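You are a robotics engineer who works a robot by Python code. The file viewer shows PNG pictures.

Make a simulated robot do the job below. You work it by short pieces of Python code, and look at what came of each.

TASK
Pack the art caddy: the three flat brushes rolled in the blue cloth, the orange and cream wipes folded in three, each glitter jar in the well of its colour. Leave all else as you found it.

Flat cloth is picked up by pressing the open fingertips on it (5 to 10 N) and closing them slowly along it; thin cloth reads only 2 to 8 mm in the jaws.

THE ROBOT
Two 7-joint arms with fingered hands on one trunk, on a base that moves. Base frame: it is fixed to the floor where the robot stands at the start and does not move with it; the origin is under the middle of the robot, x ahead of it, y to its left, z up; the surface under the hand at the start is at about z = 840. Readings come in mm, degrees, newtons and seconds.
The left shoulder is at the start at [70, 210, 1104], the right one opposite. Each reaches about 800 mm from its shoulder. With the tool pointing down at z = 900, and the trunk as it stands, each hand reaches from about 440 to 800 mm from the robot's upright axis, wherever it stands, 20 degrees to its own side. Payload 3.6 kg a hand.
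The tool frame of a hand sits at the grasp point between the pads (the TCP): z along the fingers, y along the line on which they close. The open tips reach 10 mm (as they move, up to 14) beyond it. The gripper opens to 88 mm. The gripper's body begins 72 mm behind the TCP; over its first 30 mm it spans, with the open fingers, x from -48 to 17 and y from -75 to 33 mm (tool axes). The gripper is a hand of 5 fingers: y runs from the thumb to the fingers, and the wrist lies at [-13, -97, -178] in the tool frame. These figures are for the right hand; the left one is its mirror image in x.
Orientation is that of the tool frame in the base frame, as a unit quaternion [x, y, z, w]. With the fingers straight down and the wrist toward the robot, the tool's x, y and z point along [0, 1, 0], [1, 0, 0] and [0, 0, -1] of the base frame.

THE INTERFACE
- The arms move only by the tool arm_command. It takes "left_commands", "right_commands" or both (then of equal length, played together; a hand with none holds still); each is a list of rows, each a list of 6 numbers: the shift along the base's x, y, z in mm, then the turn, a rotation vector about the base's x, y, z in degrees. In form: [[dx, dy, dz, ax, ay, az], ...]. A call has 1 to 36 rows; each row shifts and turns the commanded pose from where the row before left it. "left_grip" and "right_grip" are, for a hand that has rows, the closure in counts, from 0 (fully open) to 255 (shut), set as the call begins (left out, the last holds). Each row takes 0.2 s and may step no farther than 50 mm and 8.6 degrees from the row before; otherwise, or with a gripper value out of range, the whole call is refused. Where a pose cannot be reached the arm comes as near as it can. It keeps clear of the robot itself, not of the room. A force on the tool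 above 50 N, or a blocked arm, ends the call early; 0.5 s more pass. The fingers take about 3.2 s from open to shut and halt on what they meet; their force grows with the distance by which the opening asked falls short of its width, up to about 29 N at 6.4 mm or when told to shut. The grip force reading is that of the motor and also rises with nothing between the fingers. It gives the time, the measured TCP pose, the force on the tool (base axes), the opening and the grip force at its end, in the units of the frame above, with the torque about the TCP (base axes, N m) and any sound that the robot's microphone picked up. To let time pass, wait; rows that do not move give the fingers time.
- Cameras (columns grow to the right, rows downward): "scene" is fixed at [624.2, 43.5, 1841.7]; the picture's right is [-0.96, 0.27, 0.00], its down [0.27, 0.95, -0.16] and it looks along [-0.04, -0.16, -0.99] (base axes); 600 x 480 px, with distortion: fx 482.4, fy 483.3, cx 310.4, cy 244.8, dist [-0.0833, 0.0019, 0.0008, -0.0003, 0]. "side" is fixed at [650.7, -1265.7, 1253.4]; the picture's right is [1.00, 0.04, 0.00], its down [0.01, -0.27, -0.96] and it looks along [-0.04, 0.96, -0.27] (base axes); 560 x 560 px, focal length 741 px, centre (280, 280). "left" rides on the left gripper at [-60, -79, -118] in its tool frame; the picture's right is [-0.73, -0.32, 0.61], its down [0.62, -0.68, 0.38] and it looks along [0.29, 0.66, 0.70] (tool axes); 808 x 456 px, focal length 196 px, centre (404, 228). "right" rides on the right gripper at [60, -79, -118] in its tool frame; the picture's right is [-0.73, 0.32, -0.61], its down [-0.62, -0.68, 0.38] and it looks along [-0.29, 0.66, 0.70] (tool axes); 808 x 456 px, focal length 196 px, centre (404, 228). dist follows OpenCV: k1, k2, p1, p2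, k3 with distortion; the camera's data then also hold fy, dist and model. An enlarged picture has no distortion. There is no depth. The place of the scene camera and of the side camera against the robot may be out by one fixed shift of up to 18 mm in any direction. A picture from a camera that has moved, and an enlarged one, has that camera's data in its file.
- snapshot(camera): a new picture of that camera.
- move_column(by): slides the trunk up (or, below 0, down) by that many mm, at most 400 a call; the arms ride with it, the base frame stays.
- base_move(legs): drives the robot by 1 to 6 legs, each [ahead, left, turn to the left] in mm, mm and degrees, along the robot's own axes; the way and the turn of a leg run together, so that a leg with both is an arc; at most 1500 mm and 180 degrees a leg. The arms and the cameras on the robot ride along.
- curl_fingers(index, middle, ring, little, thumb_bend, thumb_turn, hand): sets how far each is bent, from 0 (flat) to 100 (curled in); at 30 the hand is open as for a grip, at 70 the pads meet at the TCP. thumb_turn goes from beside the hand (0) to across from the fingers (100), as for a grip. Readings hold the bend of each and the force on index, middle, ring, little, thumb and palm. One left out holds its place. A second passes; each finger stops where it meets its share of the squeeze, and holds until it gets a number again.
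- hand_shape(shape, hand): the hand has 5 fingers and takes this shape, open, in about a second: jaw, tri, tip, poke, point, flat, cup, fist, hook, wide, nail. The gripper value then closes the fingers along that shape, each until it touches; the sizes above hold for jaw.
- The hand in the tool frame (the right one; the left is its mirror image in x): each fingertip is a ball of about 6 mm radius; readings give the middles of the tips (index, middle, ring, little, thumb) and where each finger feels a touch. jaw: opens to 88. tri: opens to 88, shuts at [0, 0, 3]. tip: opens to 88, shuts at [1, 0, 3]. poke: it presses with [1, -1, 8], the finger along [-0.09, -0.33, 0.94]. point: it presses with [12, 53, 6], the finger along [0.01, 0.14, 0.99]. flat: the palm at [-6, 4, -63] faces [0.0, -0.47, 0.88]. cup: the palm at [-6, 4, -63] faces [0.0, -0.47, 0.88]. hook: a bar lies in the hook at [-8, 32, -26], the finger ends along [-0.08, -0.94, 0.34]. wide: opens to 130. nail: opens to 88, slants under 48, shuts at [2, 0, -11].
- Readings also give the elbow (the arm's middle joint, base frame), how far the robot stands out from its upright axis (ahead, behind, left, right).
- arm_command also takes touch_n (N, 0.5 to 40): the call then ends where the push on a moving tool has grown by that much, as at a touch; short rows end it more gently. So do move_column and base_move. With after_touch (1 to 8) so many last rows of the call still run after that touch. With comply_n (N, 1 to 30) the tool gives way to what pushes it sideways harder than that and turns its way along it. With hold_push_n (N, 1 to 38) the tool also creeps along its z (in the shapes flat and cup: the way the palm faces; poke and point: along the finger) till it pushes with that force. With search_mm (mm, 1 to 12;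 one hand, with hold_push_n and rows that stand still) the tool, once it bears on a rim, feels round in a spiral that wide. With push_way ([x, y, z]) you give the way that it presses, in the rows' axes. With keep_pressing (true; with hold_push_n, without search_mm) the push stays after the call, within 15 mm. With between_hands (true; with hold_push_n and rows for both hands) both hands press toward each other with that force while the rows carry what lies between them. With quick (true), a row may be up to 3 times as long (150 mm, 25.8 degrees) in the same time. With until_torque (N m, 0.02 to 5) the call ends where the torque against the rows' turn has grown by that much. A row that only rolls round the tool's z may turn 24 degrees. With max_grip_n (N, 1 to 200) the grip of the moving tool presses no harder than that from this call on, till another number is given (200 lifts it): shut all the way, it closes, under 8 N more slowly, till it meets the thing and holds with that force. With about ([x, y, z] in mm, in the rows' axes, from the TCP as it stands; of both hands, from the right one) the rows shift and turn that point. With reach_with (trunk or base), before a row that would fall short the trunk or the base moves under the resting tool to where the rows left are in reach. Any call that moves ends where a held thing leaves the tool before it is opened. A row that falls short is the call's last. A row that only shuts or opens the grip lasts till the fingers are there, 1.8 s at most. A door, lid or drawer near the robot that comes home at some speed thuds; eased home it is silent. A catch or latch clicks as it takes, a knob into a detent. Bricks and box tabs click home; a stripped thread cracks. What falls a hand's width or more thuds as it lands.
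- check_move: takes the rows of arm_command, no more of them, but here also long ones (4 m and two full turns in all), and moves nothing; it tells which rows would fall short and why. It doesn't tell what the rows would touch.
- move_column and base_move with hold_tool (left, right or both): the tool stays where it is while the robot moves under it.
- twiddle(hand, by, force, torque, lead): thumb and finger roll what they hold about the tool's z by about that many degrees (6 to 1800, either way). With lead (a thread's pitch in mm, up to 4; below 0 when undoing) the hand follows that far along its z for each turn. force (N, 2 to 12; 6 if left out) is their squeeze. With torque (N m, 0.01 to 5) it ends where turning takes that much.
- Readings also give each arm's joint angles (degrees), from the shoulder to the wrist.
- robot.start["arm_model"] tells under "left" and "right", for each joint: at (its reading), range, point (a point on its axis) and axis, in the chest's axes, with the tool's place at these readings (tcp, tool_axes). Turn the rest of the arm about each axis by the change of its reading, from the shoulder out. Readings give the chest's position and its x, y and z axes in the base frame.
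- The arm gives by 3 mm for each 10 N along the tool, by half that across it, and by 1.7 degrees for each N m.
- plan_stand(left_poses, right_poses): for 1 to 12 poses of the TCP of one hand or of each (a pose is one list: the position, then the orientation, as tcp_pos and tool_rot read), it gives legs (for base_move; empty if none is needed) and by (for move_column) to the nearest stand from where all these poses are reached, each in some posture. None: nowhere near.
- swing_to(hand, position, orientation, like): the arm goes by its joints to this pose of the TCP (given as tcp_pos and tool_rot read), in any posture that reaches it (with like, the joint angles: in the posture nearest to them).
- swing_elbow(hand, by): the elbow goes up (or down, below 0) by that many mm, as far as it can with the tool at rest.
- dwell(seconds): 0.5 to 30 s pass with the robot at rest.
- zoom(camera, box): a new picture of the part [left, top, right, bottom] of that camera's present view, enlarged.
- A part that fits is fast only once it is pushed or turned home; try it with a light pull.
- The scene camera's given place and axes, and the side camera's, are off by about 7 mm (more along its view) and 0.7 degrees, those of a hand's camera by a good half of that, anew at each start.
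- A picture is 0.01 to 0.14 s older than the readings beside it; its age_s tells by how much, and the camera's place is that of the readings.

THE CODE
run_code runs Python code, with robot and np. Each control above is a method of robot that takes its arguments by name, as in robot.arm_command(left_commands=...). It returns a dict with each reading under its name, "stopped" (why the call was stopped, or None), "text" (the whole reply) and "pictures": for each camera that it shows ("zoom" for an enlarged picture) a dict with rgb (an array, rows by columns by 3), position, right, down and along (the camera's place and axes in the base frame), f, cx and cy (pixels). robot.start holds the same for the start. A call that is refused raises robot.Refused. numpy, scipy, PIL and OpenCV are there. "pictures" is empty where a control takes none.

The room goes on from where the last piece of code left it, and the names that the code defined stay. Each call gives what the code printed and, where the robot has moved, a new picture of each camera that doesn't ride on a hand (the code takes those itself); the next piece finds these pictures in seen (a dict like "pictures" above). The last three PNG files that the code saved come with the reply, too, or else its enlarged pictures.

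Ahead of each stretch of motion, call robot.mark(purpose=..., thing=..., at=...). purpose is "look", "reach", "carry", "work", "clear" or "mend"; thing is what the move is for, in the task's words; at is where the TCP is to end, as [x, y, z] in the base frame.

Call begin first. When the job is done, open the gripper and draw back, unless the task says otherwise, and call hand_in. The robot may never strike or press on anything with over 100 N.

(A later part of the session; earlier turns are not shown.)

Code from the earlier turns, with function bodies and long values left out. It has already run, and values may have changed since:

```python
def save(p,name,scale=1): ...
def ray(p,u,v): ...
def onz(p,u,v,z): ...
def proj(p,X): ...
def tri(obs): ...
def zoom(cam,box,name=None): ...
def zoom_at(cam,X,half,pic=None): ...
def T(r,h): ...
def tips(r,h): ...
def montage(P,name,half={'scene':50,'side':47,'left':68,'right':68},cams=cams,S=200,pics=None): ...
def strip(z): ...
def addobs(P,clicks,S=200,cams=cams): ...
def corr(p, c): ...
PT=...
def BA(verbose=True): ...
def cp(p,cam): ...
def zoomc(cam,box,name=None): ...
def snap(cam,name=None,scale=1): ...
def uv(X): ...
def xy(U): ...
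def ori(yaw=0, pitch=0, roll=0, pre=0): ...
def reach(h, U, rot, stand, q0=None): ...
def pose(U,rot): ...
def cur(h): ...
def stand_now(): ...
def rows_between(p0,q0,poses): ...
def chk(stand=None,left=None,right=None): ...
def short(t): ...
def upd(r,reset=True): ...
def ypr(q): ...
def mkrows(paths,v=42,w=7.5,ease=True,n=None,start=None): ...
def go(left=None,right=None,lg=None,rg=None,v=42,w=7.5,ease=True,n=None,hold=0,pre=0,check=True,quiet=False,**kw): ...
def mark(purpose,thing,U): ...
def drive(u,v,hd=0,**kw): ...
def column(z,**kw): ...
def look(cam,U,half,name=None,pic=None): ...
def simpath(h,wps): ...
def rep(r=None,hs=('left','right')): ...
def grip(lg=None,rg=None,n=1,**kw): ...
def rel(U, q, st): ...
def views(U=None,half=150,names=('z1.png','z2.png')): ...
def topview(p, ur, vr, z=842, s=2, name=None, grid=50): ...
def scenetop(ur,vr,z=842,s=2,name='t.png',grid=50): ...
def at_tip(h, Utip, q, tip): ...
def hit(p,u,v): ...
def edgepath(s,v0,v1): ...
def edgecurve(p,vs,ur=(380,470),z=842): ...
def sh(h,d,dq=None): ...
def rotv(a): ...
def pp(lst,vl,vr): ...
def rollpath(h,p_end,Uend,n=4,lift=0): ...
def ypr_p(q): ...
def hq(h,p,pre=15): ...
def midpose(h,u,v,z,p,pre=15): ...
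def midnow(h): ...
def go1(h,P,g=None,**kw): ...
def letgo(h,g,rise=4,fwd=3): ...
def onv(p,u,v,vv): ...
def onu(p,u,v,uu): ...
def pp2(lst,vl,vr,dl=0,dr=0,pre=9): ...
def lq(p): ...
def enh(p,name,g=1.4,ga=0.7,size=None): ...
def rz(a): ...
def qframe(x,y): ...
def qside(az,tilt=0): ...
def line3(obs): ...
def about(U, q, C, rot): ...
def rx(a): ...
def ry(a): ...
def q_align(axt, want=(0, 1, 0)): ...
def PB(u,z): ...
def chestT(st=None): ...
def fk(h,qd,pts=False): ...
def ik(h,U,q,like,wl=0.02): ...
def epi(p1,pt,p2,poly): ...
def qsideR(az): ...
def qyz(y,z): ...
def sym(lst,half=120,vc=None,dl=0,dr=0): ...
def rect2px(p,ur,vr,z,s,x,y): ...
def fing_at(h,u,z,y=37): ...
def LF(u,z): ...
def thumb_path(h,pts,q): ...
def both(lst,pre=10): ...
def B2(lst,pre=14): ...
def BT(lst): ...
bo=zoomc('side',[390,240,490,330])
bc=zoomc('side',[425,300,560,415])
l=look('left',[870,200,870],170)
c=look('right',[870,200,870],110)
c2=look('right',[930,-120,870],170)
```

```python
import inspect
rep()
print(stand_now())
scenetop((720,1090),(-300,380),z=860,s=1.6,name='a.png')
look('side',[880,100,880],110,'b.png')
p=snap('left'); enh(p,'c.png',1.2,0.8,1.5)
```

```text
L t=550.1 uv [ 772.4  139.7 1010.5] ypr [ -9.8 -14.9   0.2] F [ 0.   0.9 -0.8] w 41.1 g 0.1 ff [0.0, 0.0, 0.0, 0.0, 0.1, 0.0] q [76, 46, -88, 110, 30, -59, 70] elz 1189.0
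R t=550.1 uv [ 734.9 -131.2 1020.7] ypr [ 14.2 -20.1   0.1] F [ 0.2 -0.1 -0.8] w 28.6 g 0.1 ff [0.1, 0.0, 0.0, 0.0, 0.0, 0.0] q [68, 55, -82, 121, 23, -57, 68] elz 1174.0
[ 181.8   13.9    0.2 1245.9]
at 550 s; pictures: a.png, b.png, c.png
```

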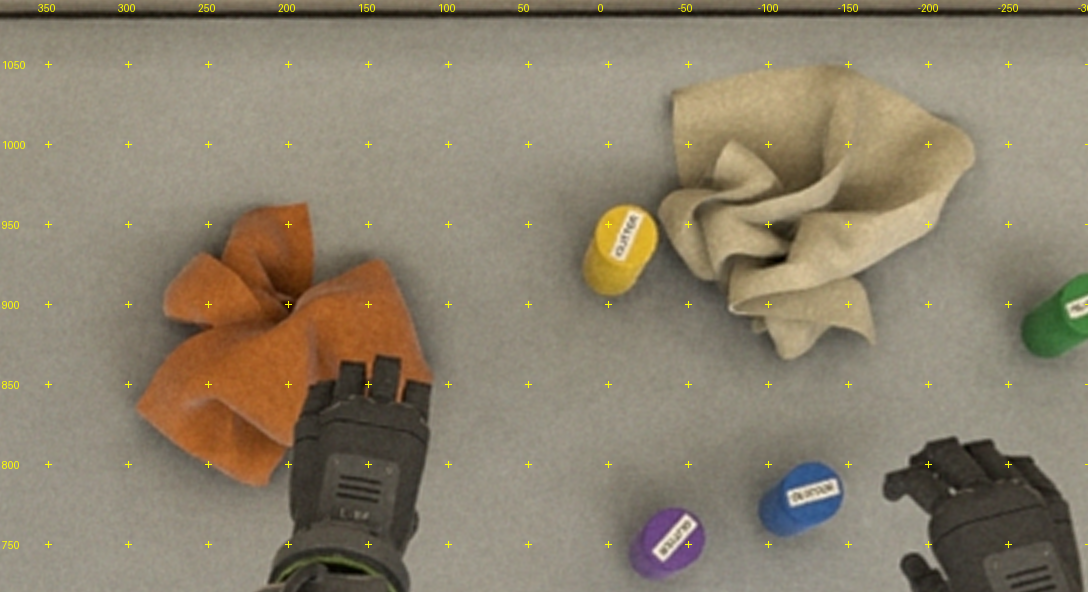

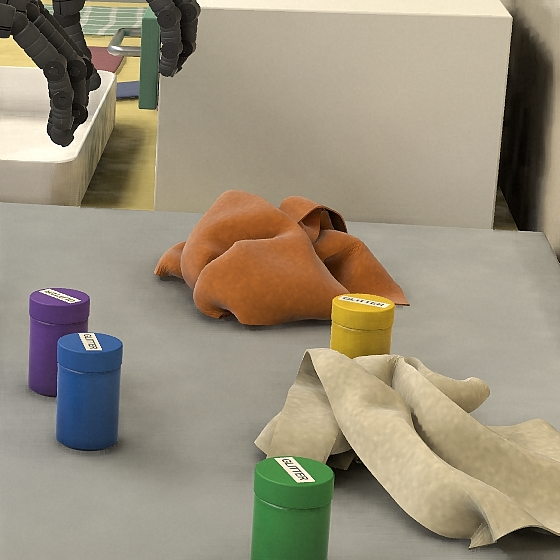

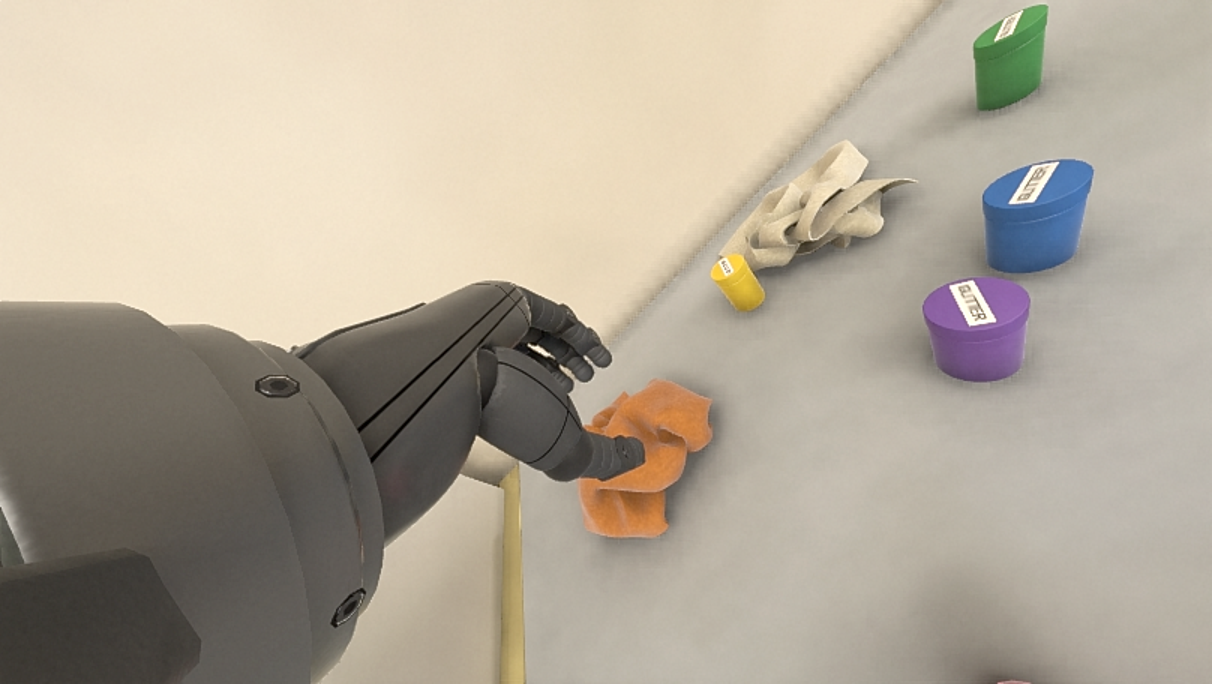

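```python
pL=look('left',[860,210,880],75,'a.png'); enh(pL,'a.png',1.2,0.8,1.3)
pR=look('right',[860,210,880],60,'b.png'); enh(pR,'b.png',1.2,0.8,1.3)
pS=look('side',[870,200,880],55,'c.png'); enh(pS,'c.png',1.2,0.8,1.5)
```

```text
at 550 s; pictures: a.png, b.png, c.png
```

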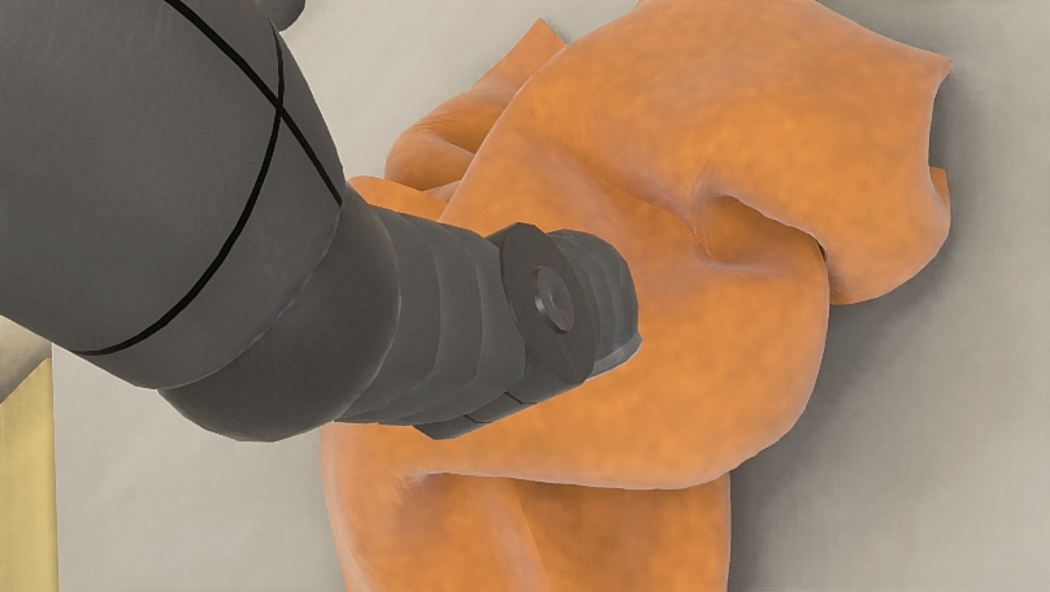

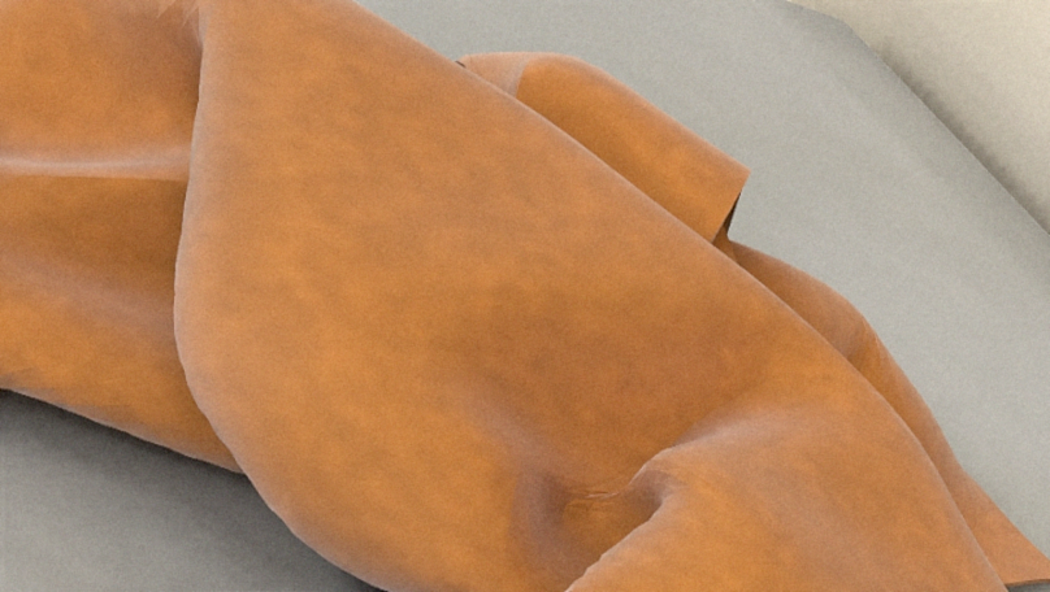

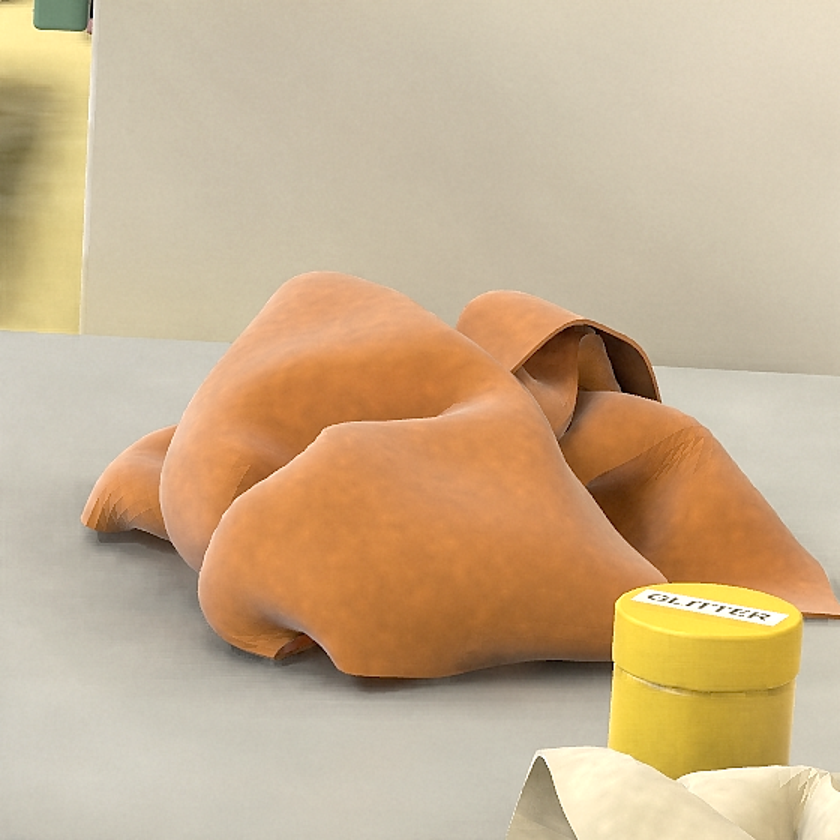

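```python
def T3(*obs):
    X,e=tri(list(obs)); return np.round(uv(X),1),np.round(e,1)
k=1.3
print('ridge',T3((pL,705/k,172/k),(pR,655/k,458/k),(pS,325/1.5,428/1.5)))
print('kink',T3((pL,950/k,60/k),(pS,345/1.5,675/1.5)))
print('corner',T3((pL,945/k,168/k),(pS,277/1.5,658/1.5)))
print('far corner',T3((pL,542/k,18/k),(pS,842/1.5,616/1.5)))
print('arch',T3((pR,750/k,175/k),(pS,585/1.5,320/1.5)))
print('ridge2',T3((pL,420/k,478/k),(pR,200/k,40/k)))
```

```text
ridge (array([845.6, 159.5, 888.9]), array([2.2, 2.3, 1.9]))
kink (array([856.3, 107.7, 846.7]), array([0.7, 0.7]))
corner (array([840.1, 124.6, 843.7]), array([0., 0.]))
far corner (array([968.2, 187.4, 843.2]), array([0.1, 0.1]))
arch (array([906.5, 230.9, 900.6]), array([0.4, 0.4]))
ridge2 (array([831.5, 240.5, 894.7]), array([0., 0.]))
at 550 s; pictures: none, as the robot has not moved
```

```python
q=ori(-8,-8)
mark('reach','orange wipe',[850,146,863])
r=go(left=[([838,146,945],ori(-8,-10)),([848,146,900],q),([850,146,863],q)],lg=10,v=25,touch_n=10)
look('side',[870,170,880],70,'a.png')
p=look('left',[850,146,863],140); enh(p,'b.png',1.2,0.8,1.2)
```

```text
>> stops so far 1, the hardest at 97 N
L t=557.9 uv [850.  146.9 862.5] ypr [-8.  -7.9 -0.3] F [-0.   0.2  0. ] w 82.6 g 0.1 ff [0.1, 0.0, 0.0, 0.0, 0.0, 0.1] q [66, 28, -91, 69, 34, -39, 60] elz 1129.0
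at 558 s; pictures: scene, side, a.png, b.png
```

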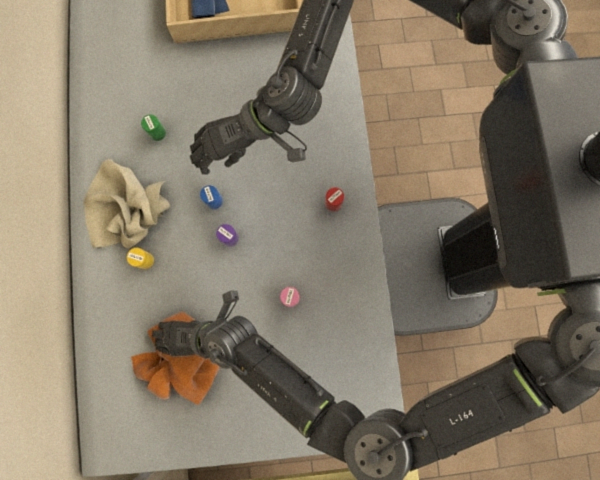

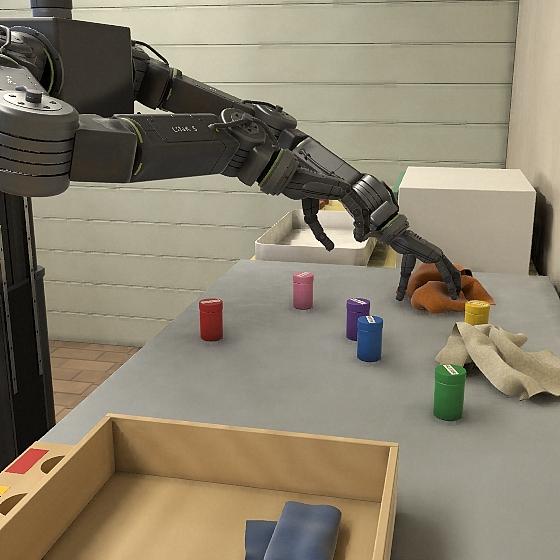

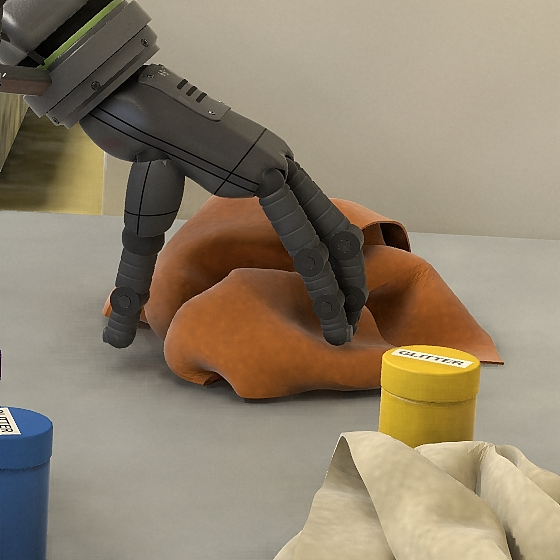

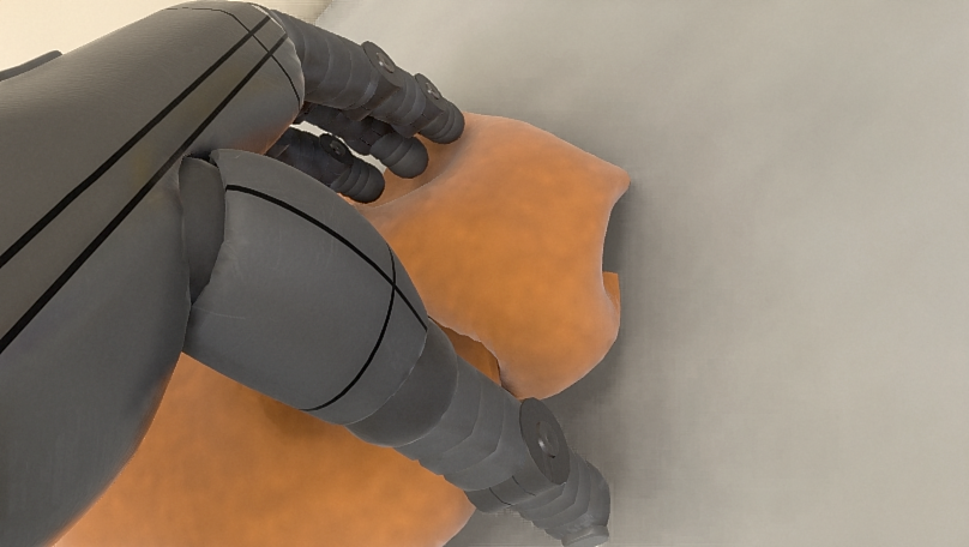

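```python
mark('reach','orange wipe',[850,146,863])
r=grip(lg=255,n=20,max_grip_n=7)
look('side',[870,170,880],70,'a.png')
p=look('left',[850,146,863],140); enh(p,'b.png',1.2,0.8,1.2)
```

```text
>> left_mean force [-0.15, 0.06, 0.07]
  >> right_mean force [0.34, -0.4, -0.83]
  >> stops so far 1, the hardest at 97 N
L t=565.5 uv [850.1 147.  862.6] ypr [-8.  -7.9 -0.2] F [-0.1  0.2  0.3] w 0.0 g 6.6 ff [0.1, 0.0, 0.1, 0.0, 0.0, 0.1] q [66, 28, -91, 69, 34, -39, 60] elz 1129.0
at 565 s; pictures: scene, side, a.png, b.png
```

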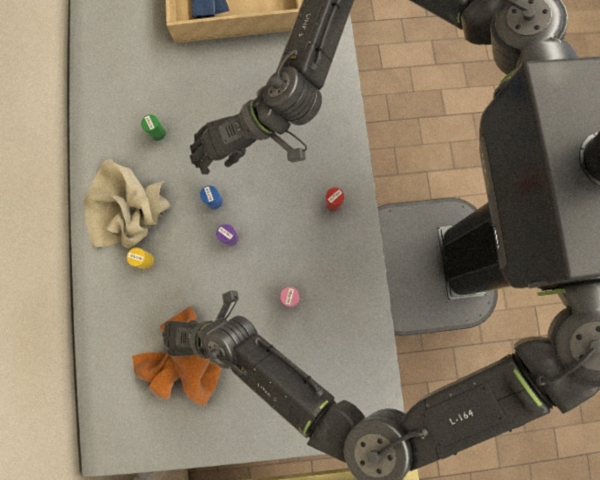

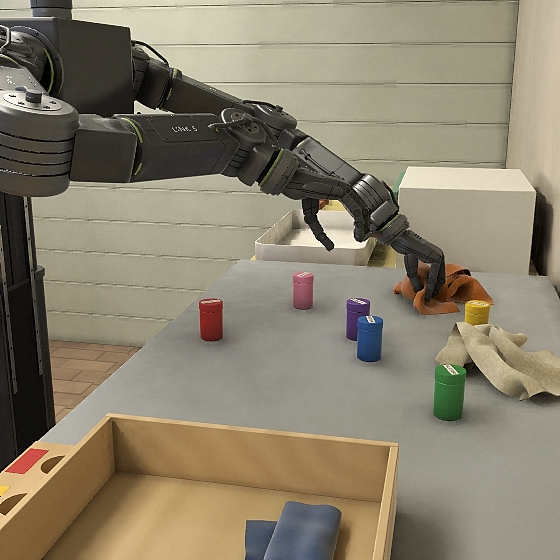

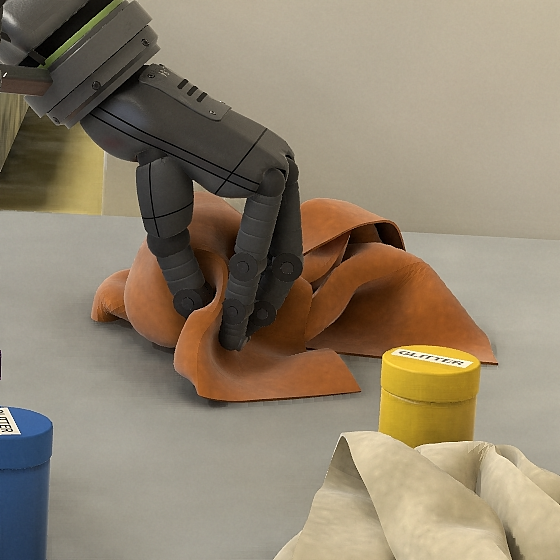

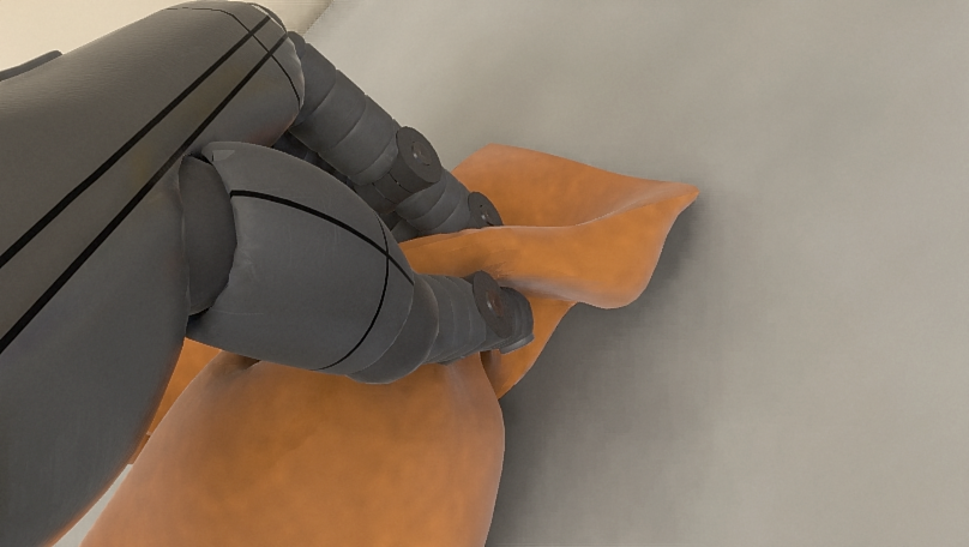

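```python
mark('carry','orange wipe',[800,160,1200])
r=go(left=[([848,150,900],q),([835,165,1050],ori(-12,-18)),([800,160,1200],ori(-20,-35))],lg=255,max_grip_n=11,v=35)
look('side',[820,160,1020],150,'a.png')
```

```text
>> stops so far 1, the hardest at 97 N
L t=568.4 uv [ 800.   162.  1199.8] ypr [-20.  -35.1  -0.2] F [-0.3  0.7 -1.1] w 0.0 g 11.3 ff [0.0, 0.0, 0.0, 0.0, 0.0, 0.0] q [89, 56, -79, 113, 39, -46, 57] elz 1244.0
at 569 s; pictures: scene, side, a.png
```

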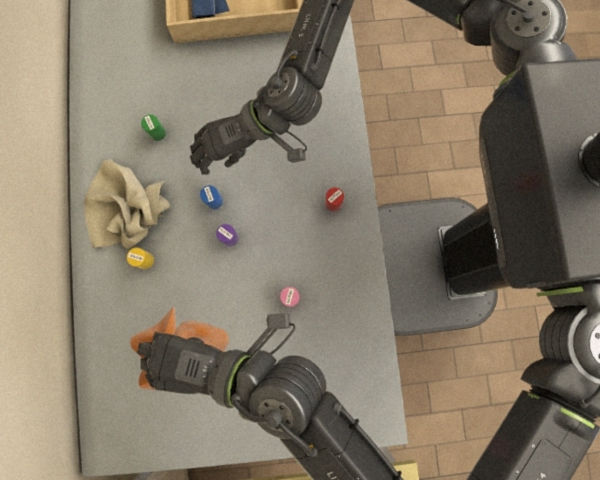

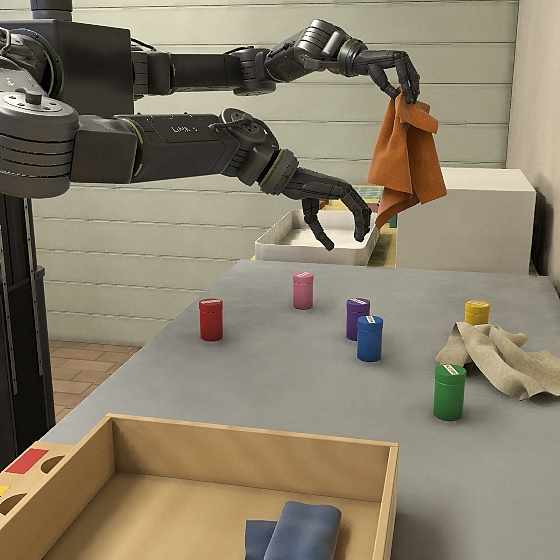

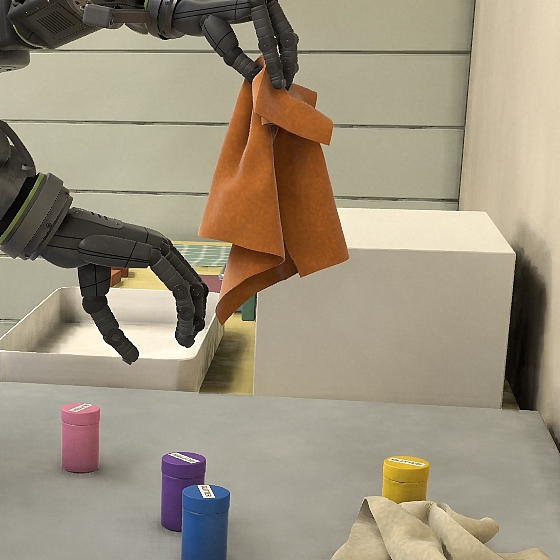

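```python
pS=look('side',[815,160,1060],85); enh(pS,'a.png',1.15,0.8,1.6)
pR=look('right',[810,160,1050],200); enh(pR,'b.png',1.2,0.8,1.3)
pL=look('left',[810,160,1050],160); enh(pL,'c.png',1.2,0.8,1.3)
pC=look('scene',[810,160,1050],90)
```

```text
at 569 s; pictures: a.png, b.png, c.png
```

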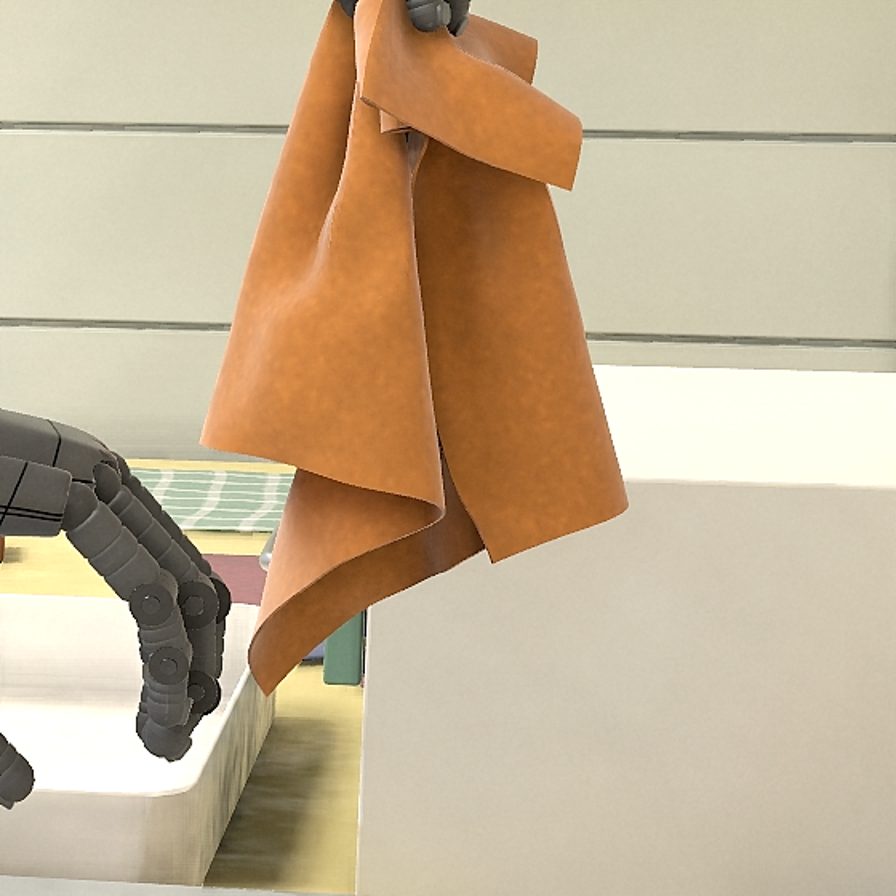

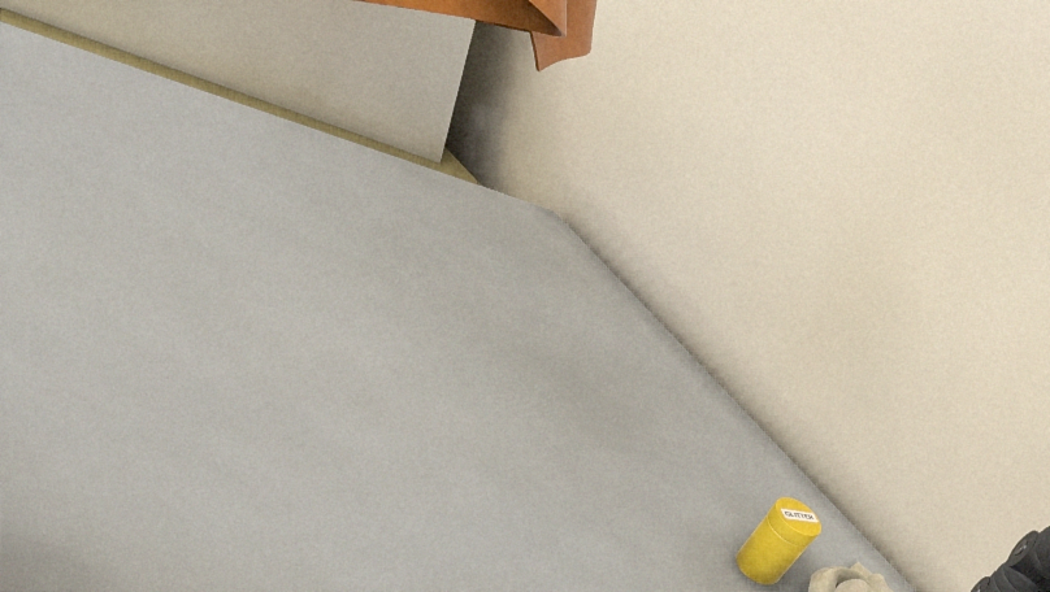

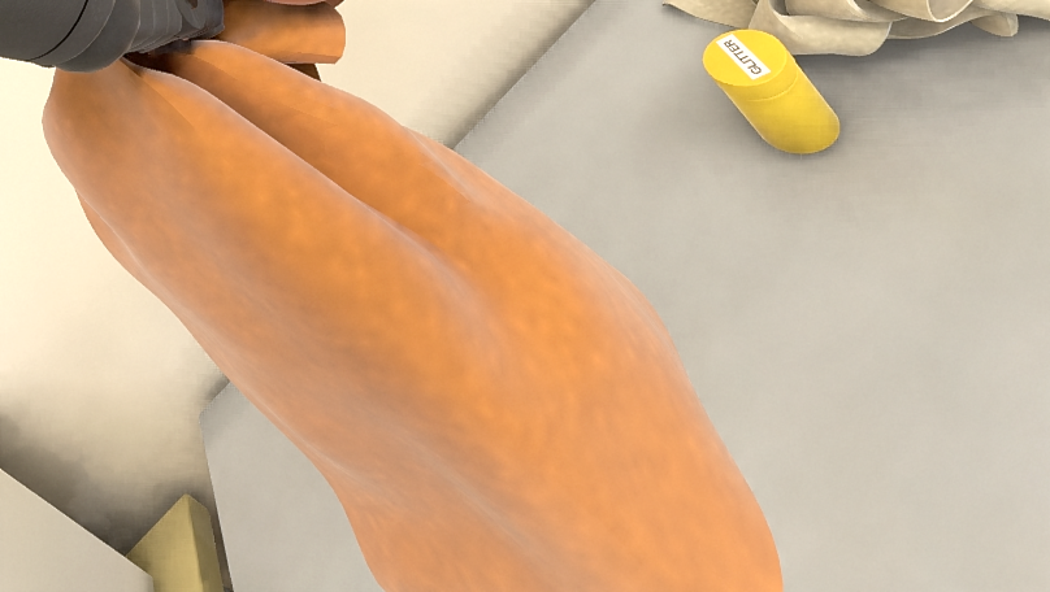

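```python
pC=look('scene',[810,160,1080],80); enh(pC,'a.png',1.2,0.8,1.6)
pR=snap('right'); enh(pR,'b.png',1.1,0.8,1.4)
pL=snap('left'); enh(pL,'c.png',1.1,0.8,1.4)
```

```text
at 569 s; pictures: a.png, b.png, c.png
```

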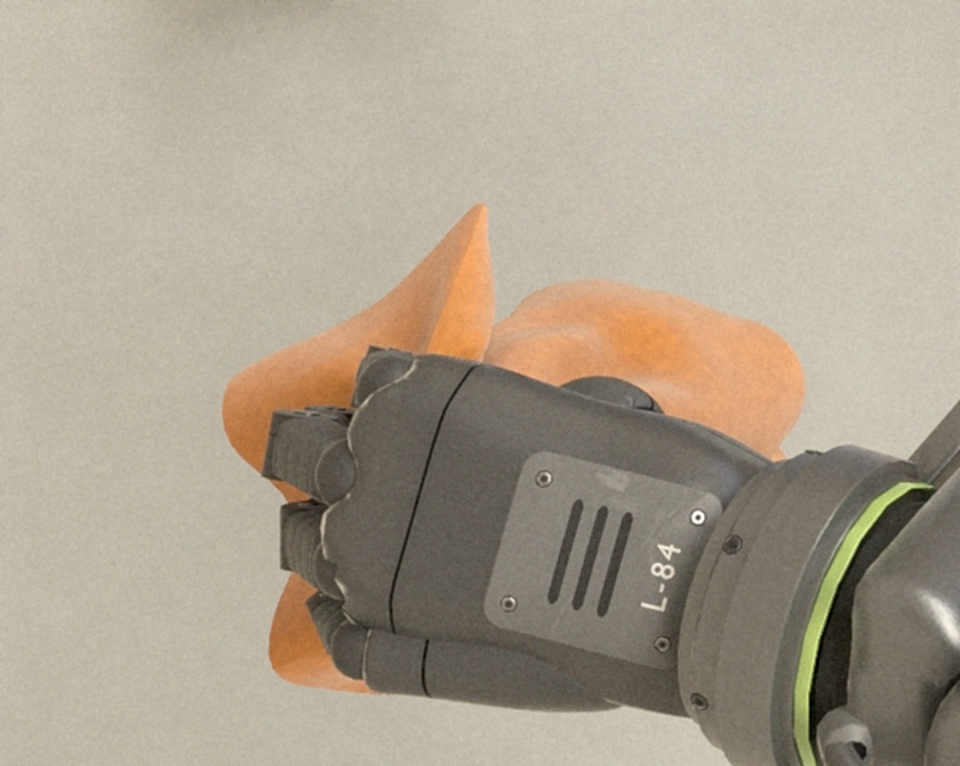

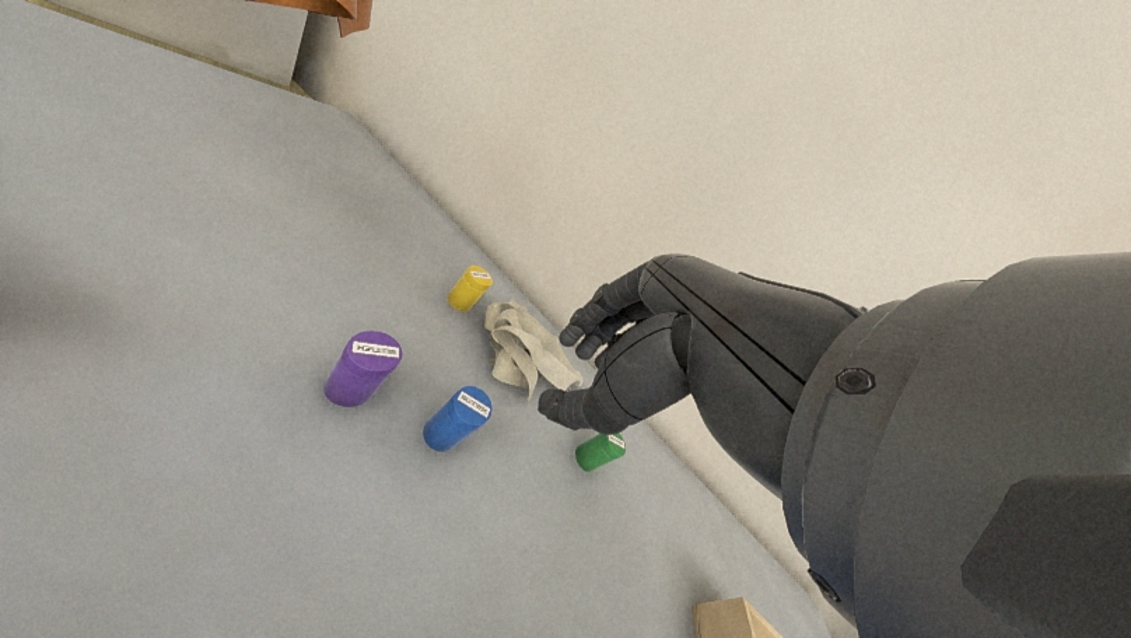

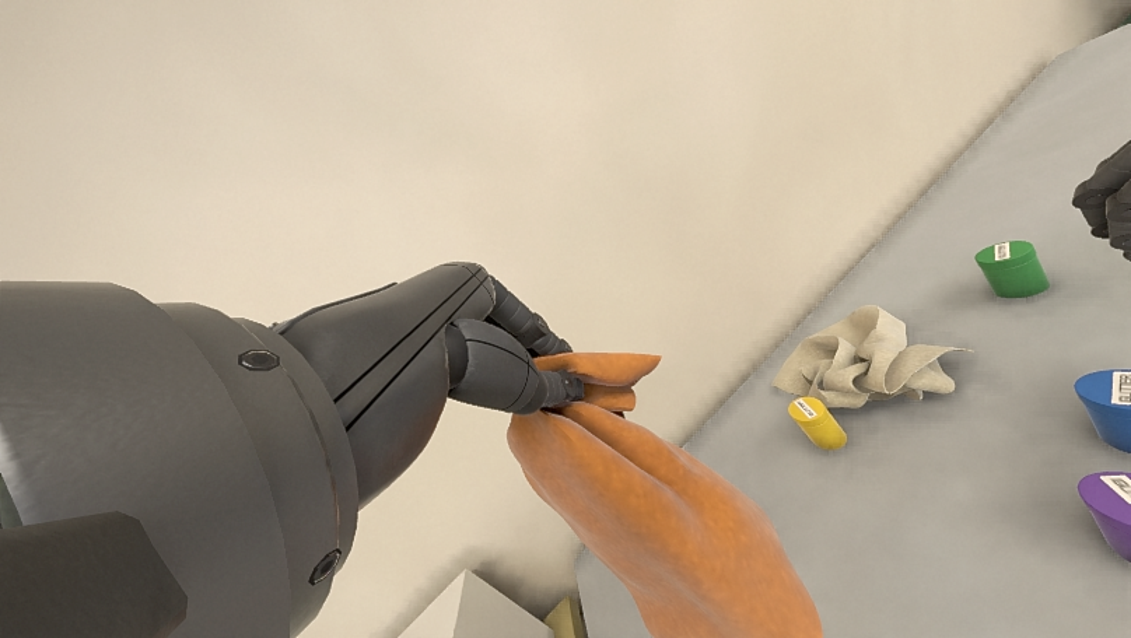

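```python
for v in (150,180,210): print(v,onv(pS,268/1.6,695/1.6,v),onv(pS,495/1.6,562/1.6,v))
def qR(az,up=0):
    z=np.array([np.cos(np.radians(az))*np.cos(np.radians(up)),np.sin(np.radians(az))*np.cos(np.radians(up)),np.sin(np.radians(up))])
    x=np.array([0,0,1.])-z*z[2]; x/=np.linalg.norm(x); return qframe(x,np.cross(z,x))
def qL(az,up=0):
    z=np.array([np.cos(np.radians(az))*np.cos(np.radians(up)),np.sin(np.radians(az))*np.cos(np.radians(up)),np.sin(np.radians(up))])
    x=-(np.array([0,0,1.])-z*z[2]); x/=np.linalg.norm(x); return qframe(x,np.cross(z,x))
s=stand_now()
for az in (45,60,80,100):
  for up in (0,25,45):
    t=chk(None,right=[(np.array([s[0]+520,s[1]-60,1080]),qR(az,up))])
    print(az,up,short(t)[:200])
for yw,p in ((-20,-45),(-45,-45),(-70,-40),(-20,-35)):
    print(yw,p,short(chk(None,left=[(np.array([s[0]+540,s[1]+10,1340]),ori(yw,p))]))[:200])
```

```text
150 [759.2 150.  977.8] [ 831.1  150.  1025.2]
180 [756.7 180.  971.6] [ 830.2  180.  1020.1]
210 [754.1 210.  965.3] [ 829.4  210.  1014.9]
45 0 every row is in reach
45 25 every row is in reach
45 45 every row is in reach
60 0 every row is in reach
60 25 every row is in reach
60 45 every row is in reach
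80 0 every row is in reach
80 25 every row is in reach
80 45 every row is in reach
100 0 every row is in reach
100 25 every row is in reach
100 45 every row is in reach
-20 -45 every row is in reach
-45 -45 every row is in reach
-70 -40 every row is in reach
-20 -35 every row is in reach
at 569 s; pictures: scene, side
```

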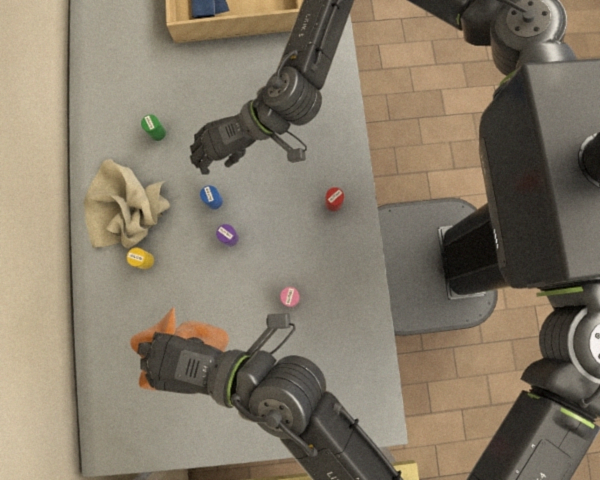

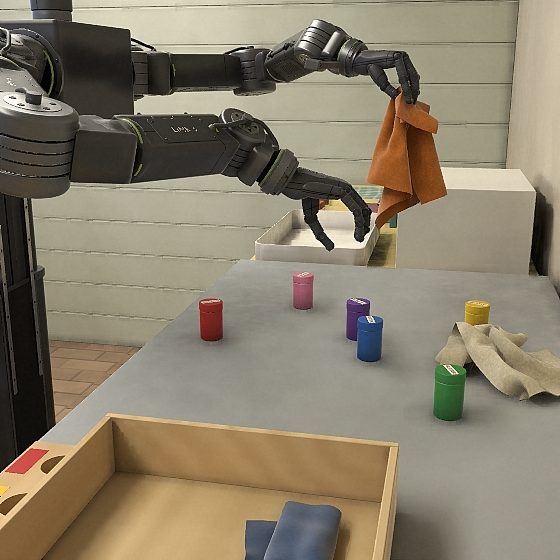

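```python
s=stand_now()
mark('carry','orange wipe',[615,-270,1345])
r=go(left=[([s[0]+545,s[1]+30,1345],ori(-20,-40))],right=[([s[0]+490,s[1]-130,1095],qR(60,20))],rg=130,v=30,w=7.5)
r=drive(70,-298)
pS=look('side',[600,-270,1200],130); enh(pS,'a.png',1.15,0.8,1.6)
pR=snap('right'); enh(pR,'b.png',1.1,0.8,1.4)
pL=snap('left'); enh(pL,'c.png',1.1,0.8,1.4)
```

```text
>> stops so far 1, the hardest at 97 N
L t=573.4 uv [ 727.4   45.9 1344.7] ypr [-20.  -39.7   0.1] F [-0.1  0.8 -1. ] w 0.0 g 11.1 ff [0.0, 0.0, 0.1, 0.1, 0.0, 0.0] q [106, 38, -73, 118, 45, -71, 66] elz 1324.0
R t=573.4 uv [ 672.1 -115.3 1095.4] ypr [-30.1   0.2 109.9] F [-1.4  0.3 -0.7] w 41.8 g 0.0 ff [0.0, 0.0, 0.1, 0.0, 0.0, 0.0] q [-9, 23, -12, 124, -26, -3, 149] elz 961.0
stand [  68.7 -300.9   -0.2 1246.4]
  >> stops so far 1, the hardest at 97 N
L t=575.9 uv [ 612.9 -269.7 1343.8] ypr [-20.2 -39.7  -0.1] F [-0.7 -0.  -0.7] w 0.0 g 11.1 ff [0.0, 0.0, 0.0, 0.1, 0.0, 0.0] q [106, 38, -73, 118, 45, -71, 66] elz 1323.0
R t=575.9 uv [ 556.4 -430.8 1095.4] ypr [-30.4   0.1 109.7] F [-1.4  0.  -0.4] w 41.8 g 0.1 ff [0.0, 0.0, 0.0, 0.0, 0.0, 0.0] q [-9, 23, -12, 124, -26, -3, 149] elz 961.0
at 578 s; pictures: scene, side, a.png, b.png, c.png
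```

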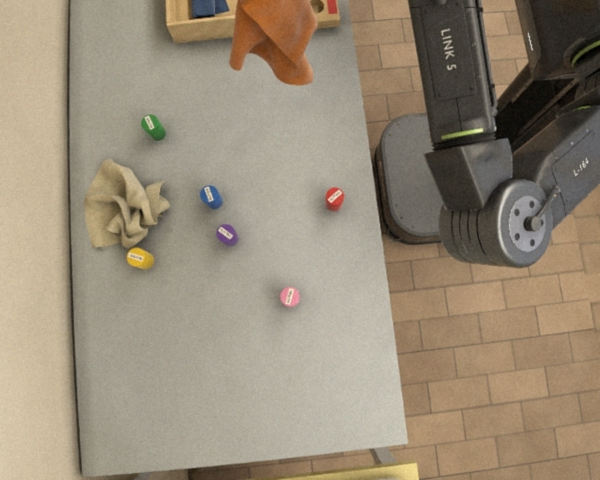

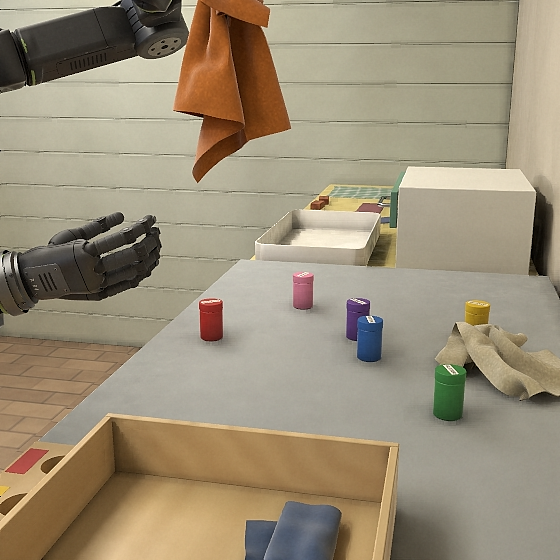

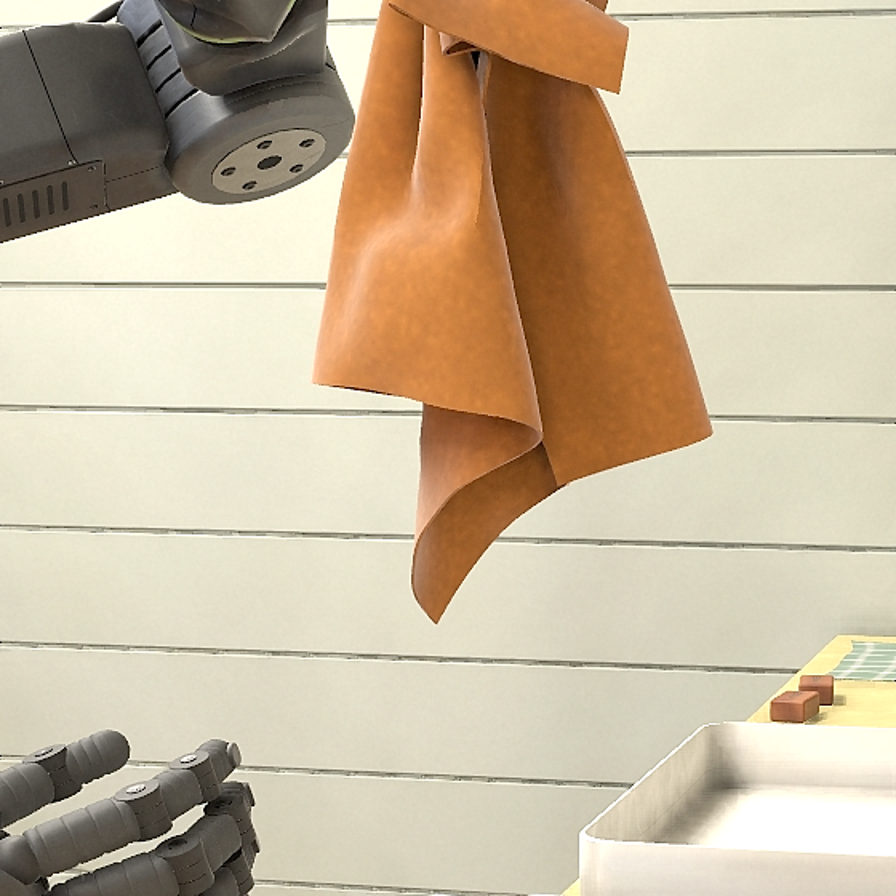

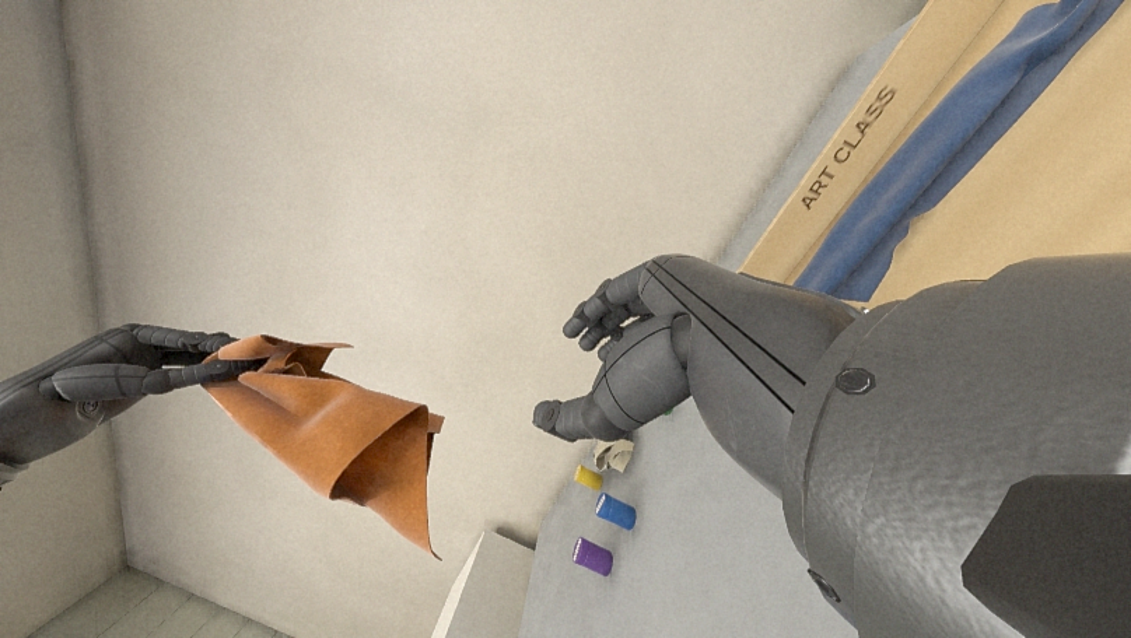

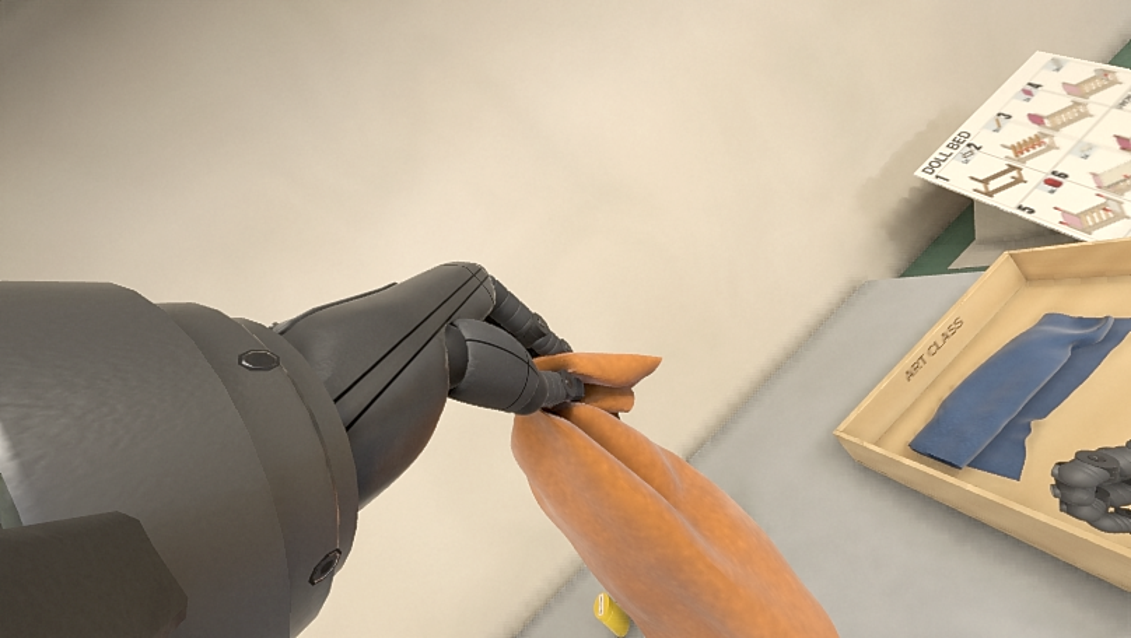

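```python
C,e=T3((pS,436/1.6,624/1.6),(pR,440/1.4,558/1.4)); print(C,e)
pS=look('side',C+[15,0,45],70); enh(pS,'a.png',1.15,0.8,1.5)
pR=look('right',C+[10,-20,45],100); enh(pR,'b.png',1.15,0.8,1.3)
pC=look('scene',C+[10,0,30],80); enh(pC,'c.png',1.15,0.8,1.5)
```

```text
[ 572.2 -206.3 1108.1] [0.5 0.5]
at 581 s; pictures: a.png, b.png, c.png
```

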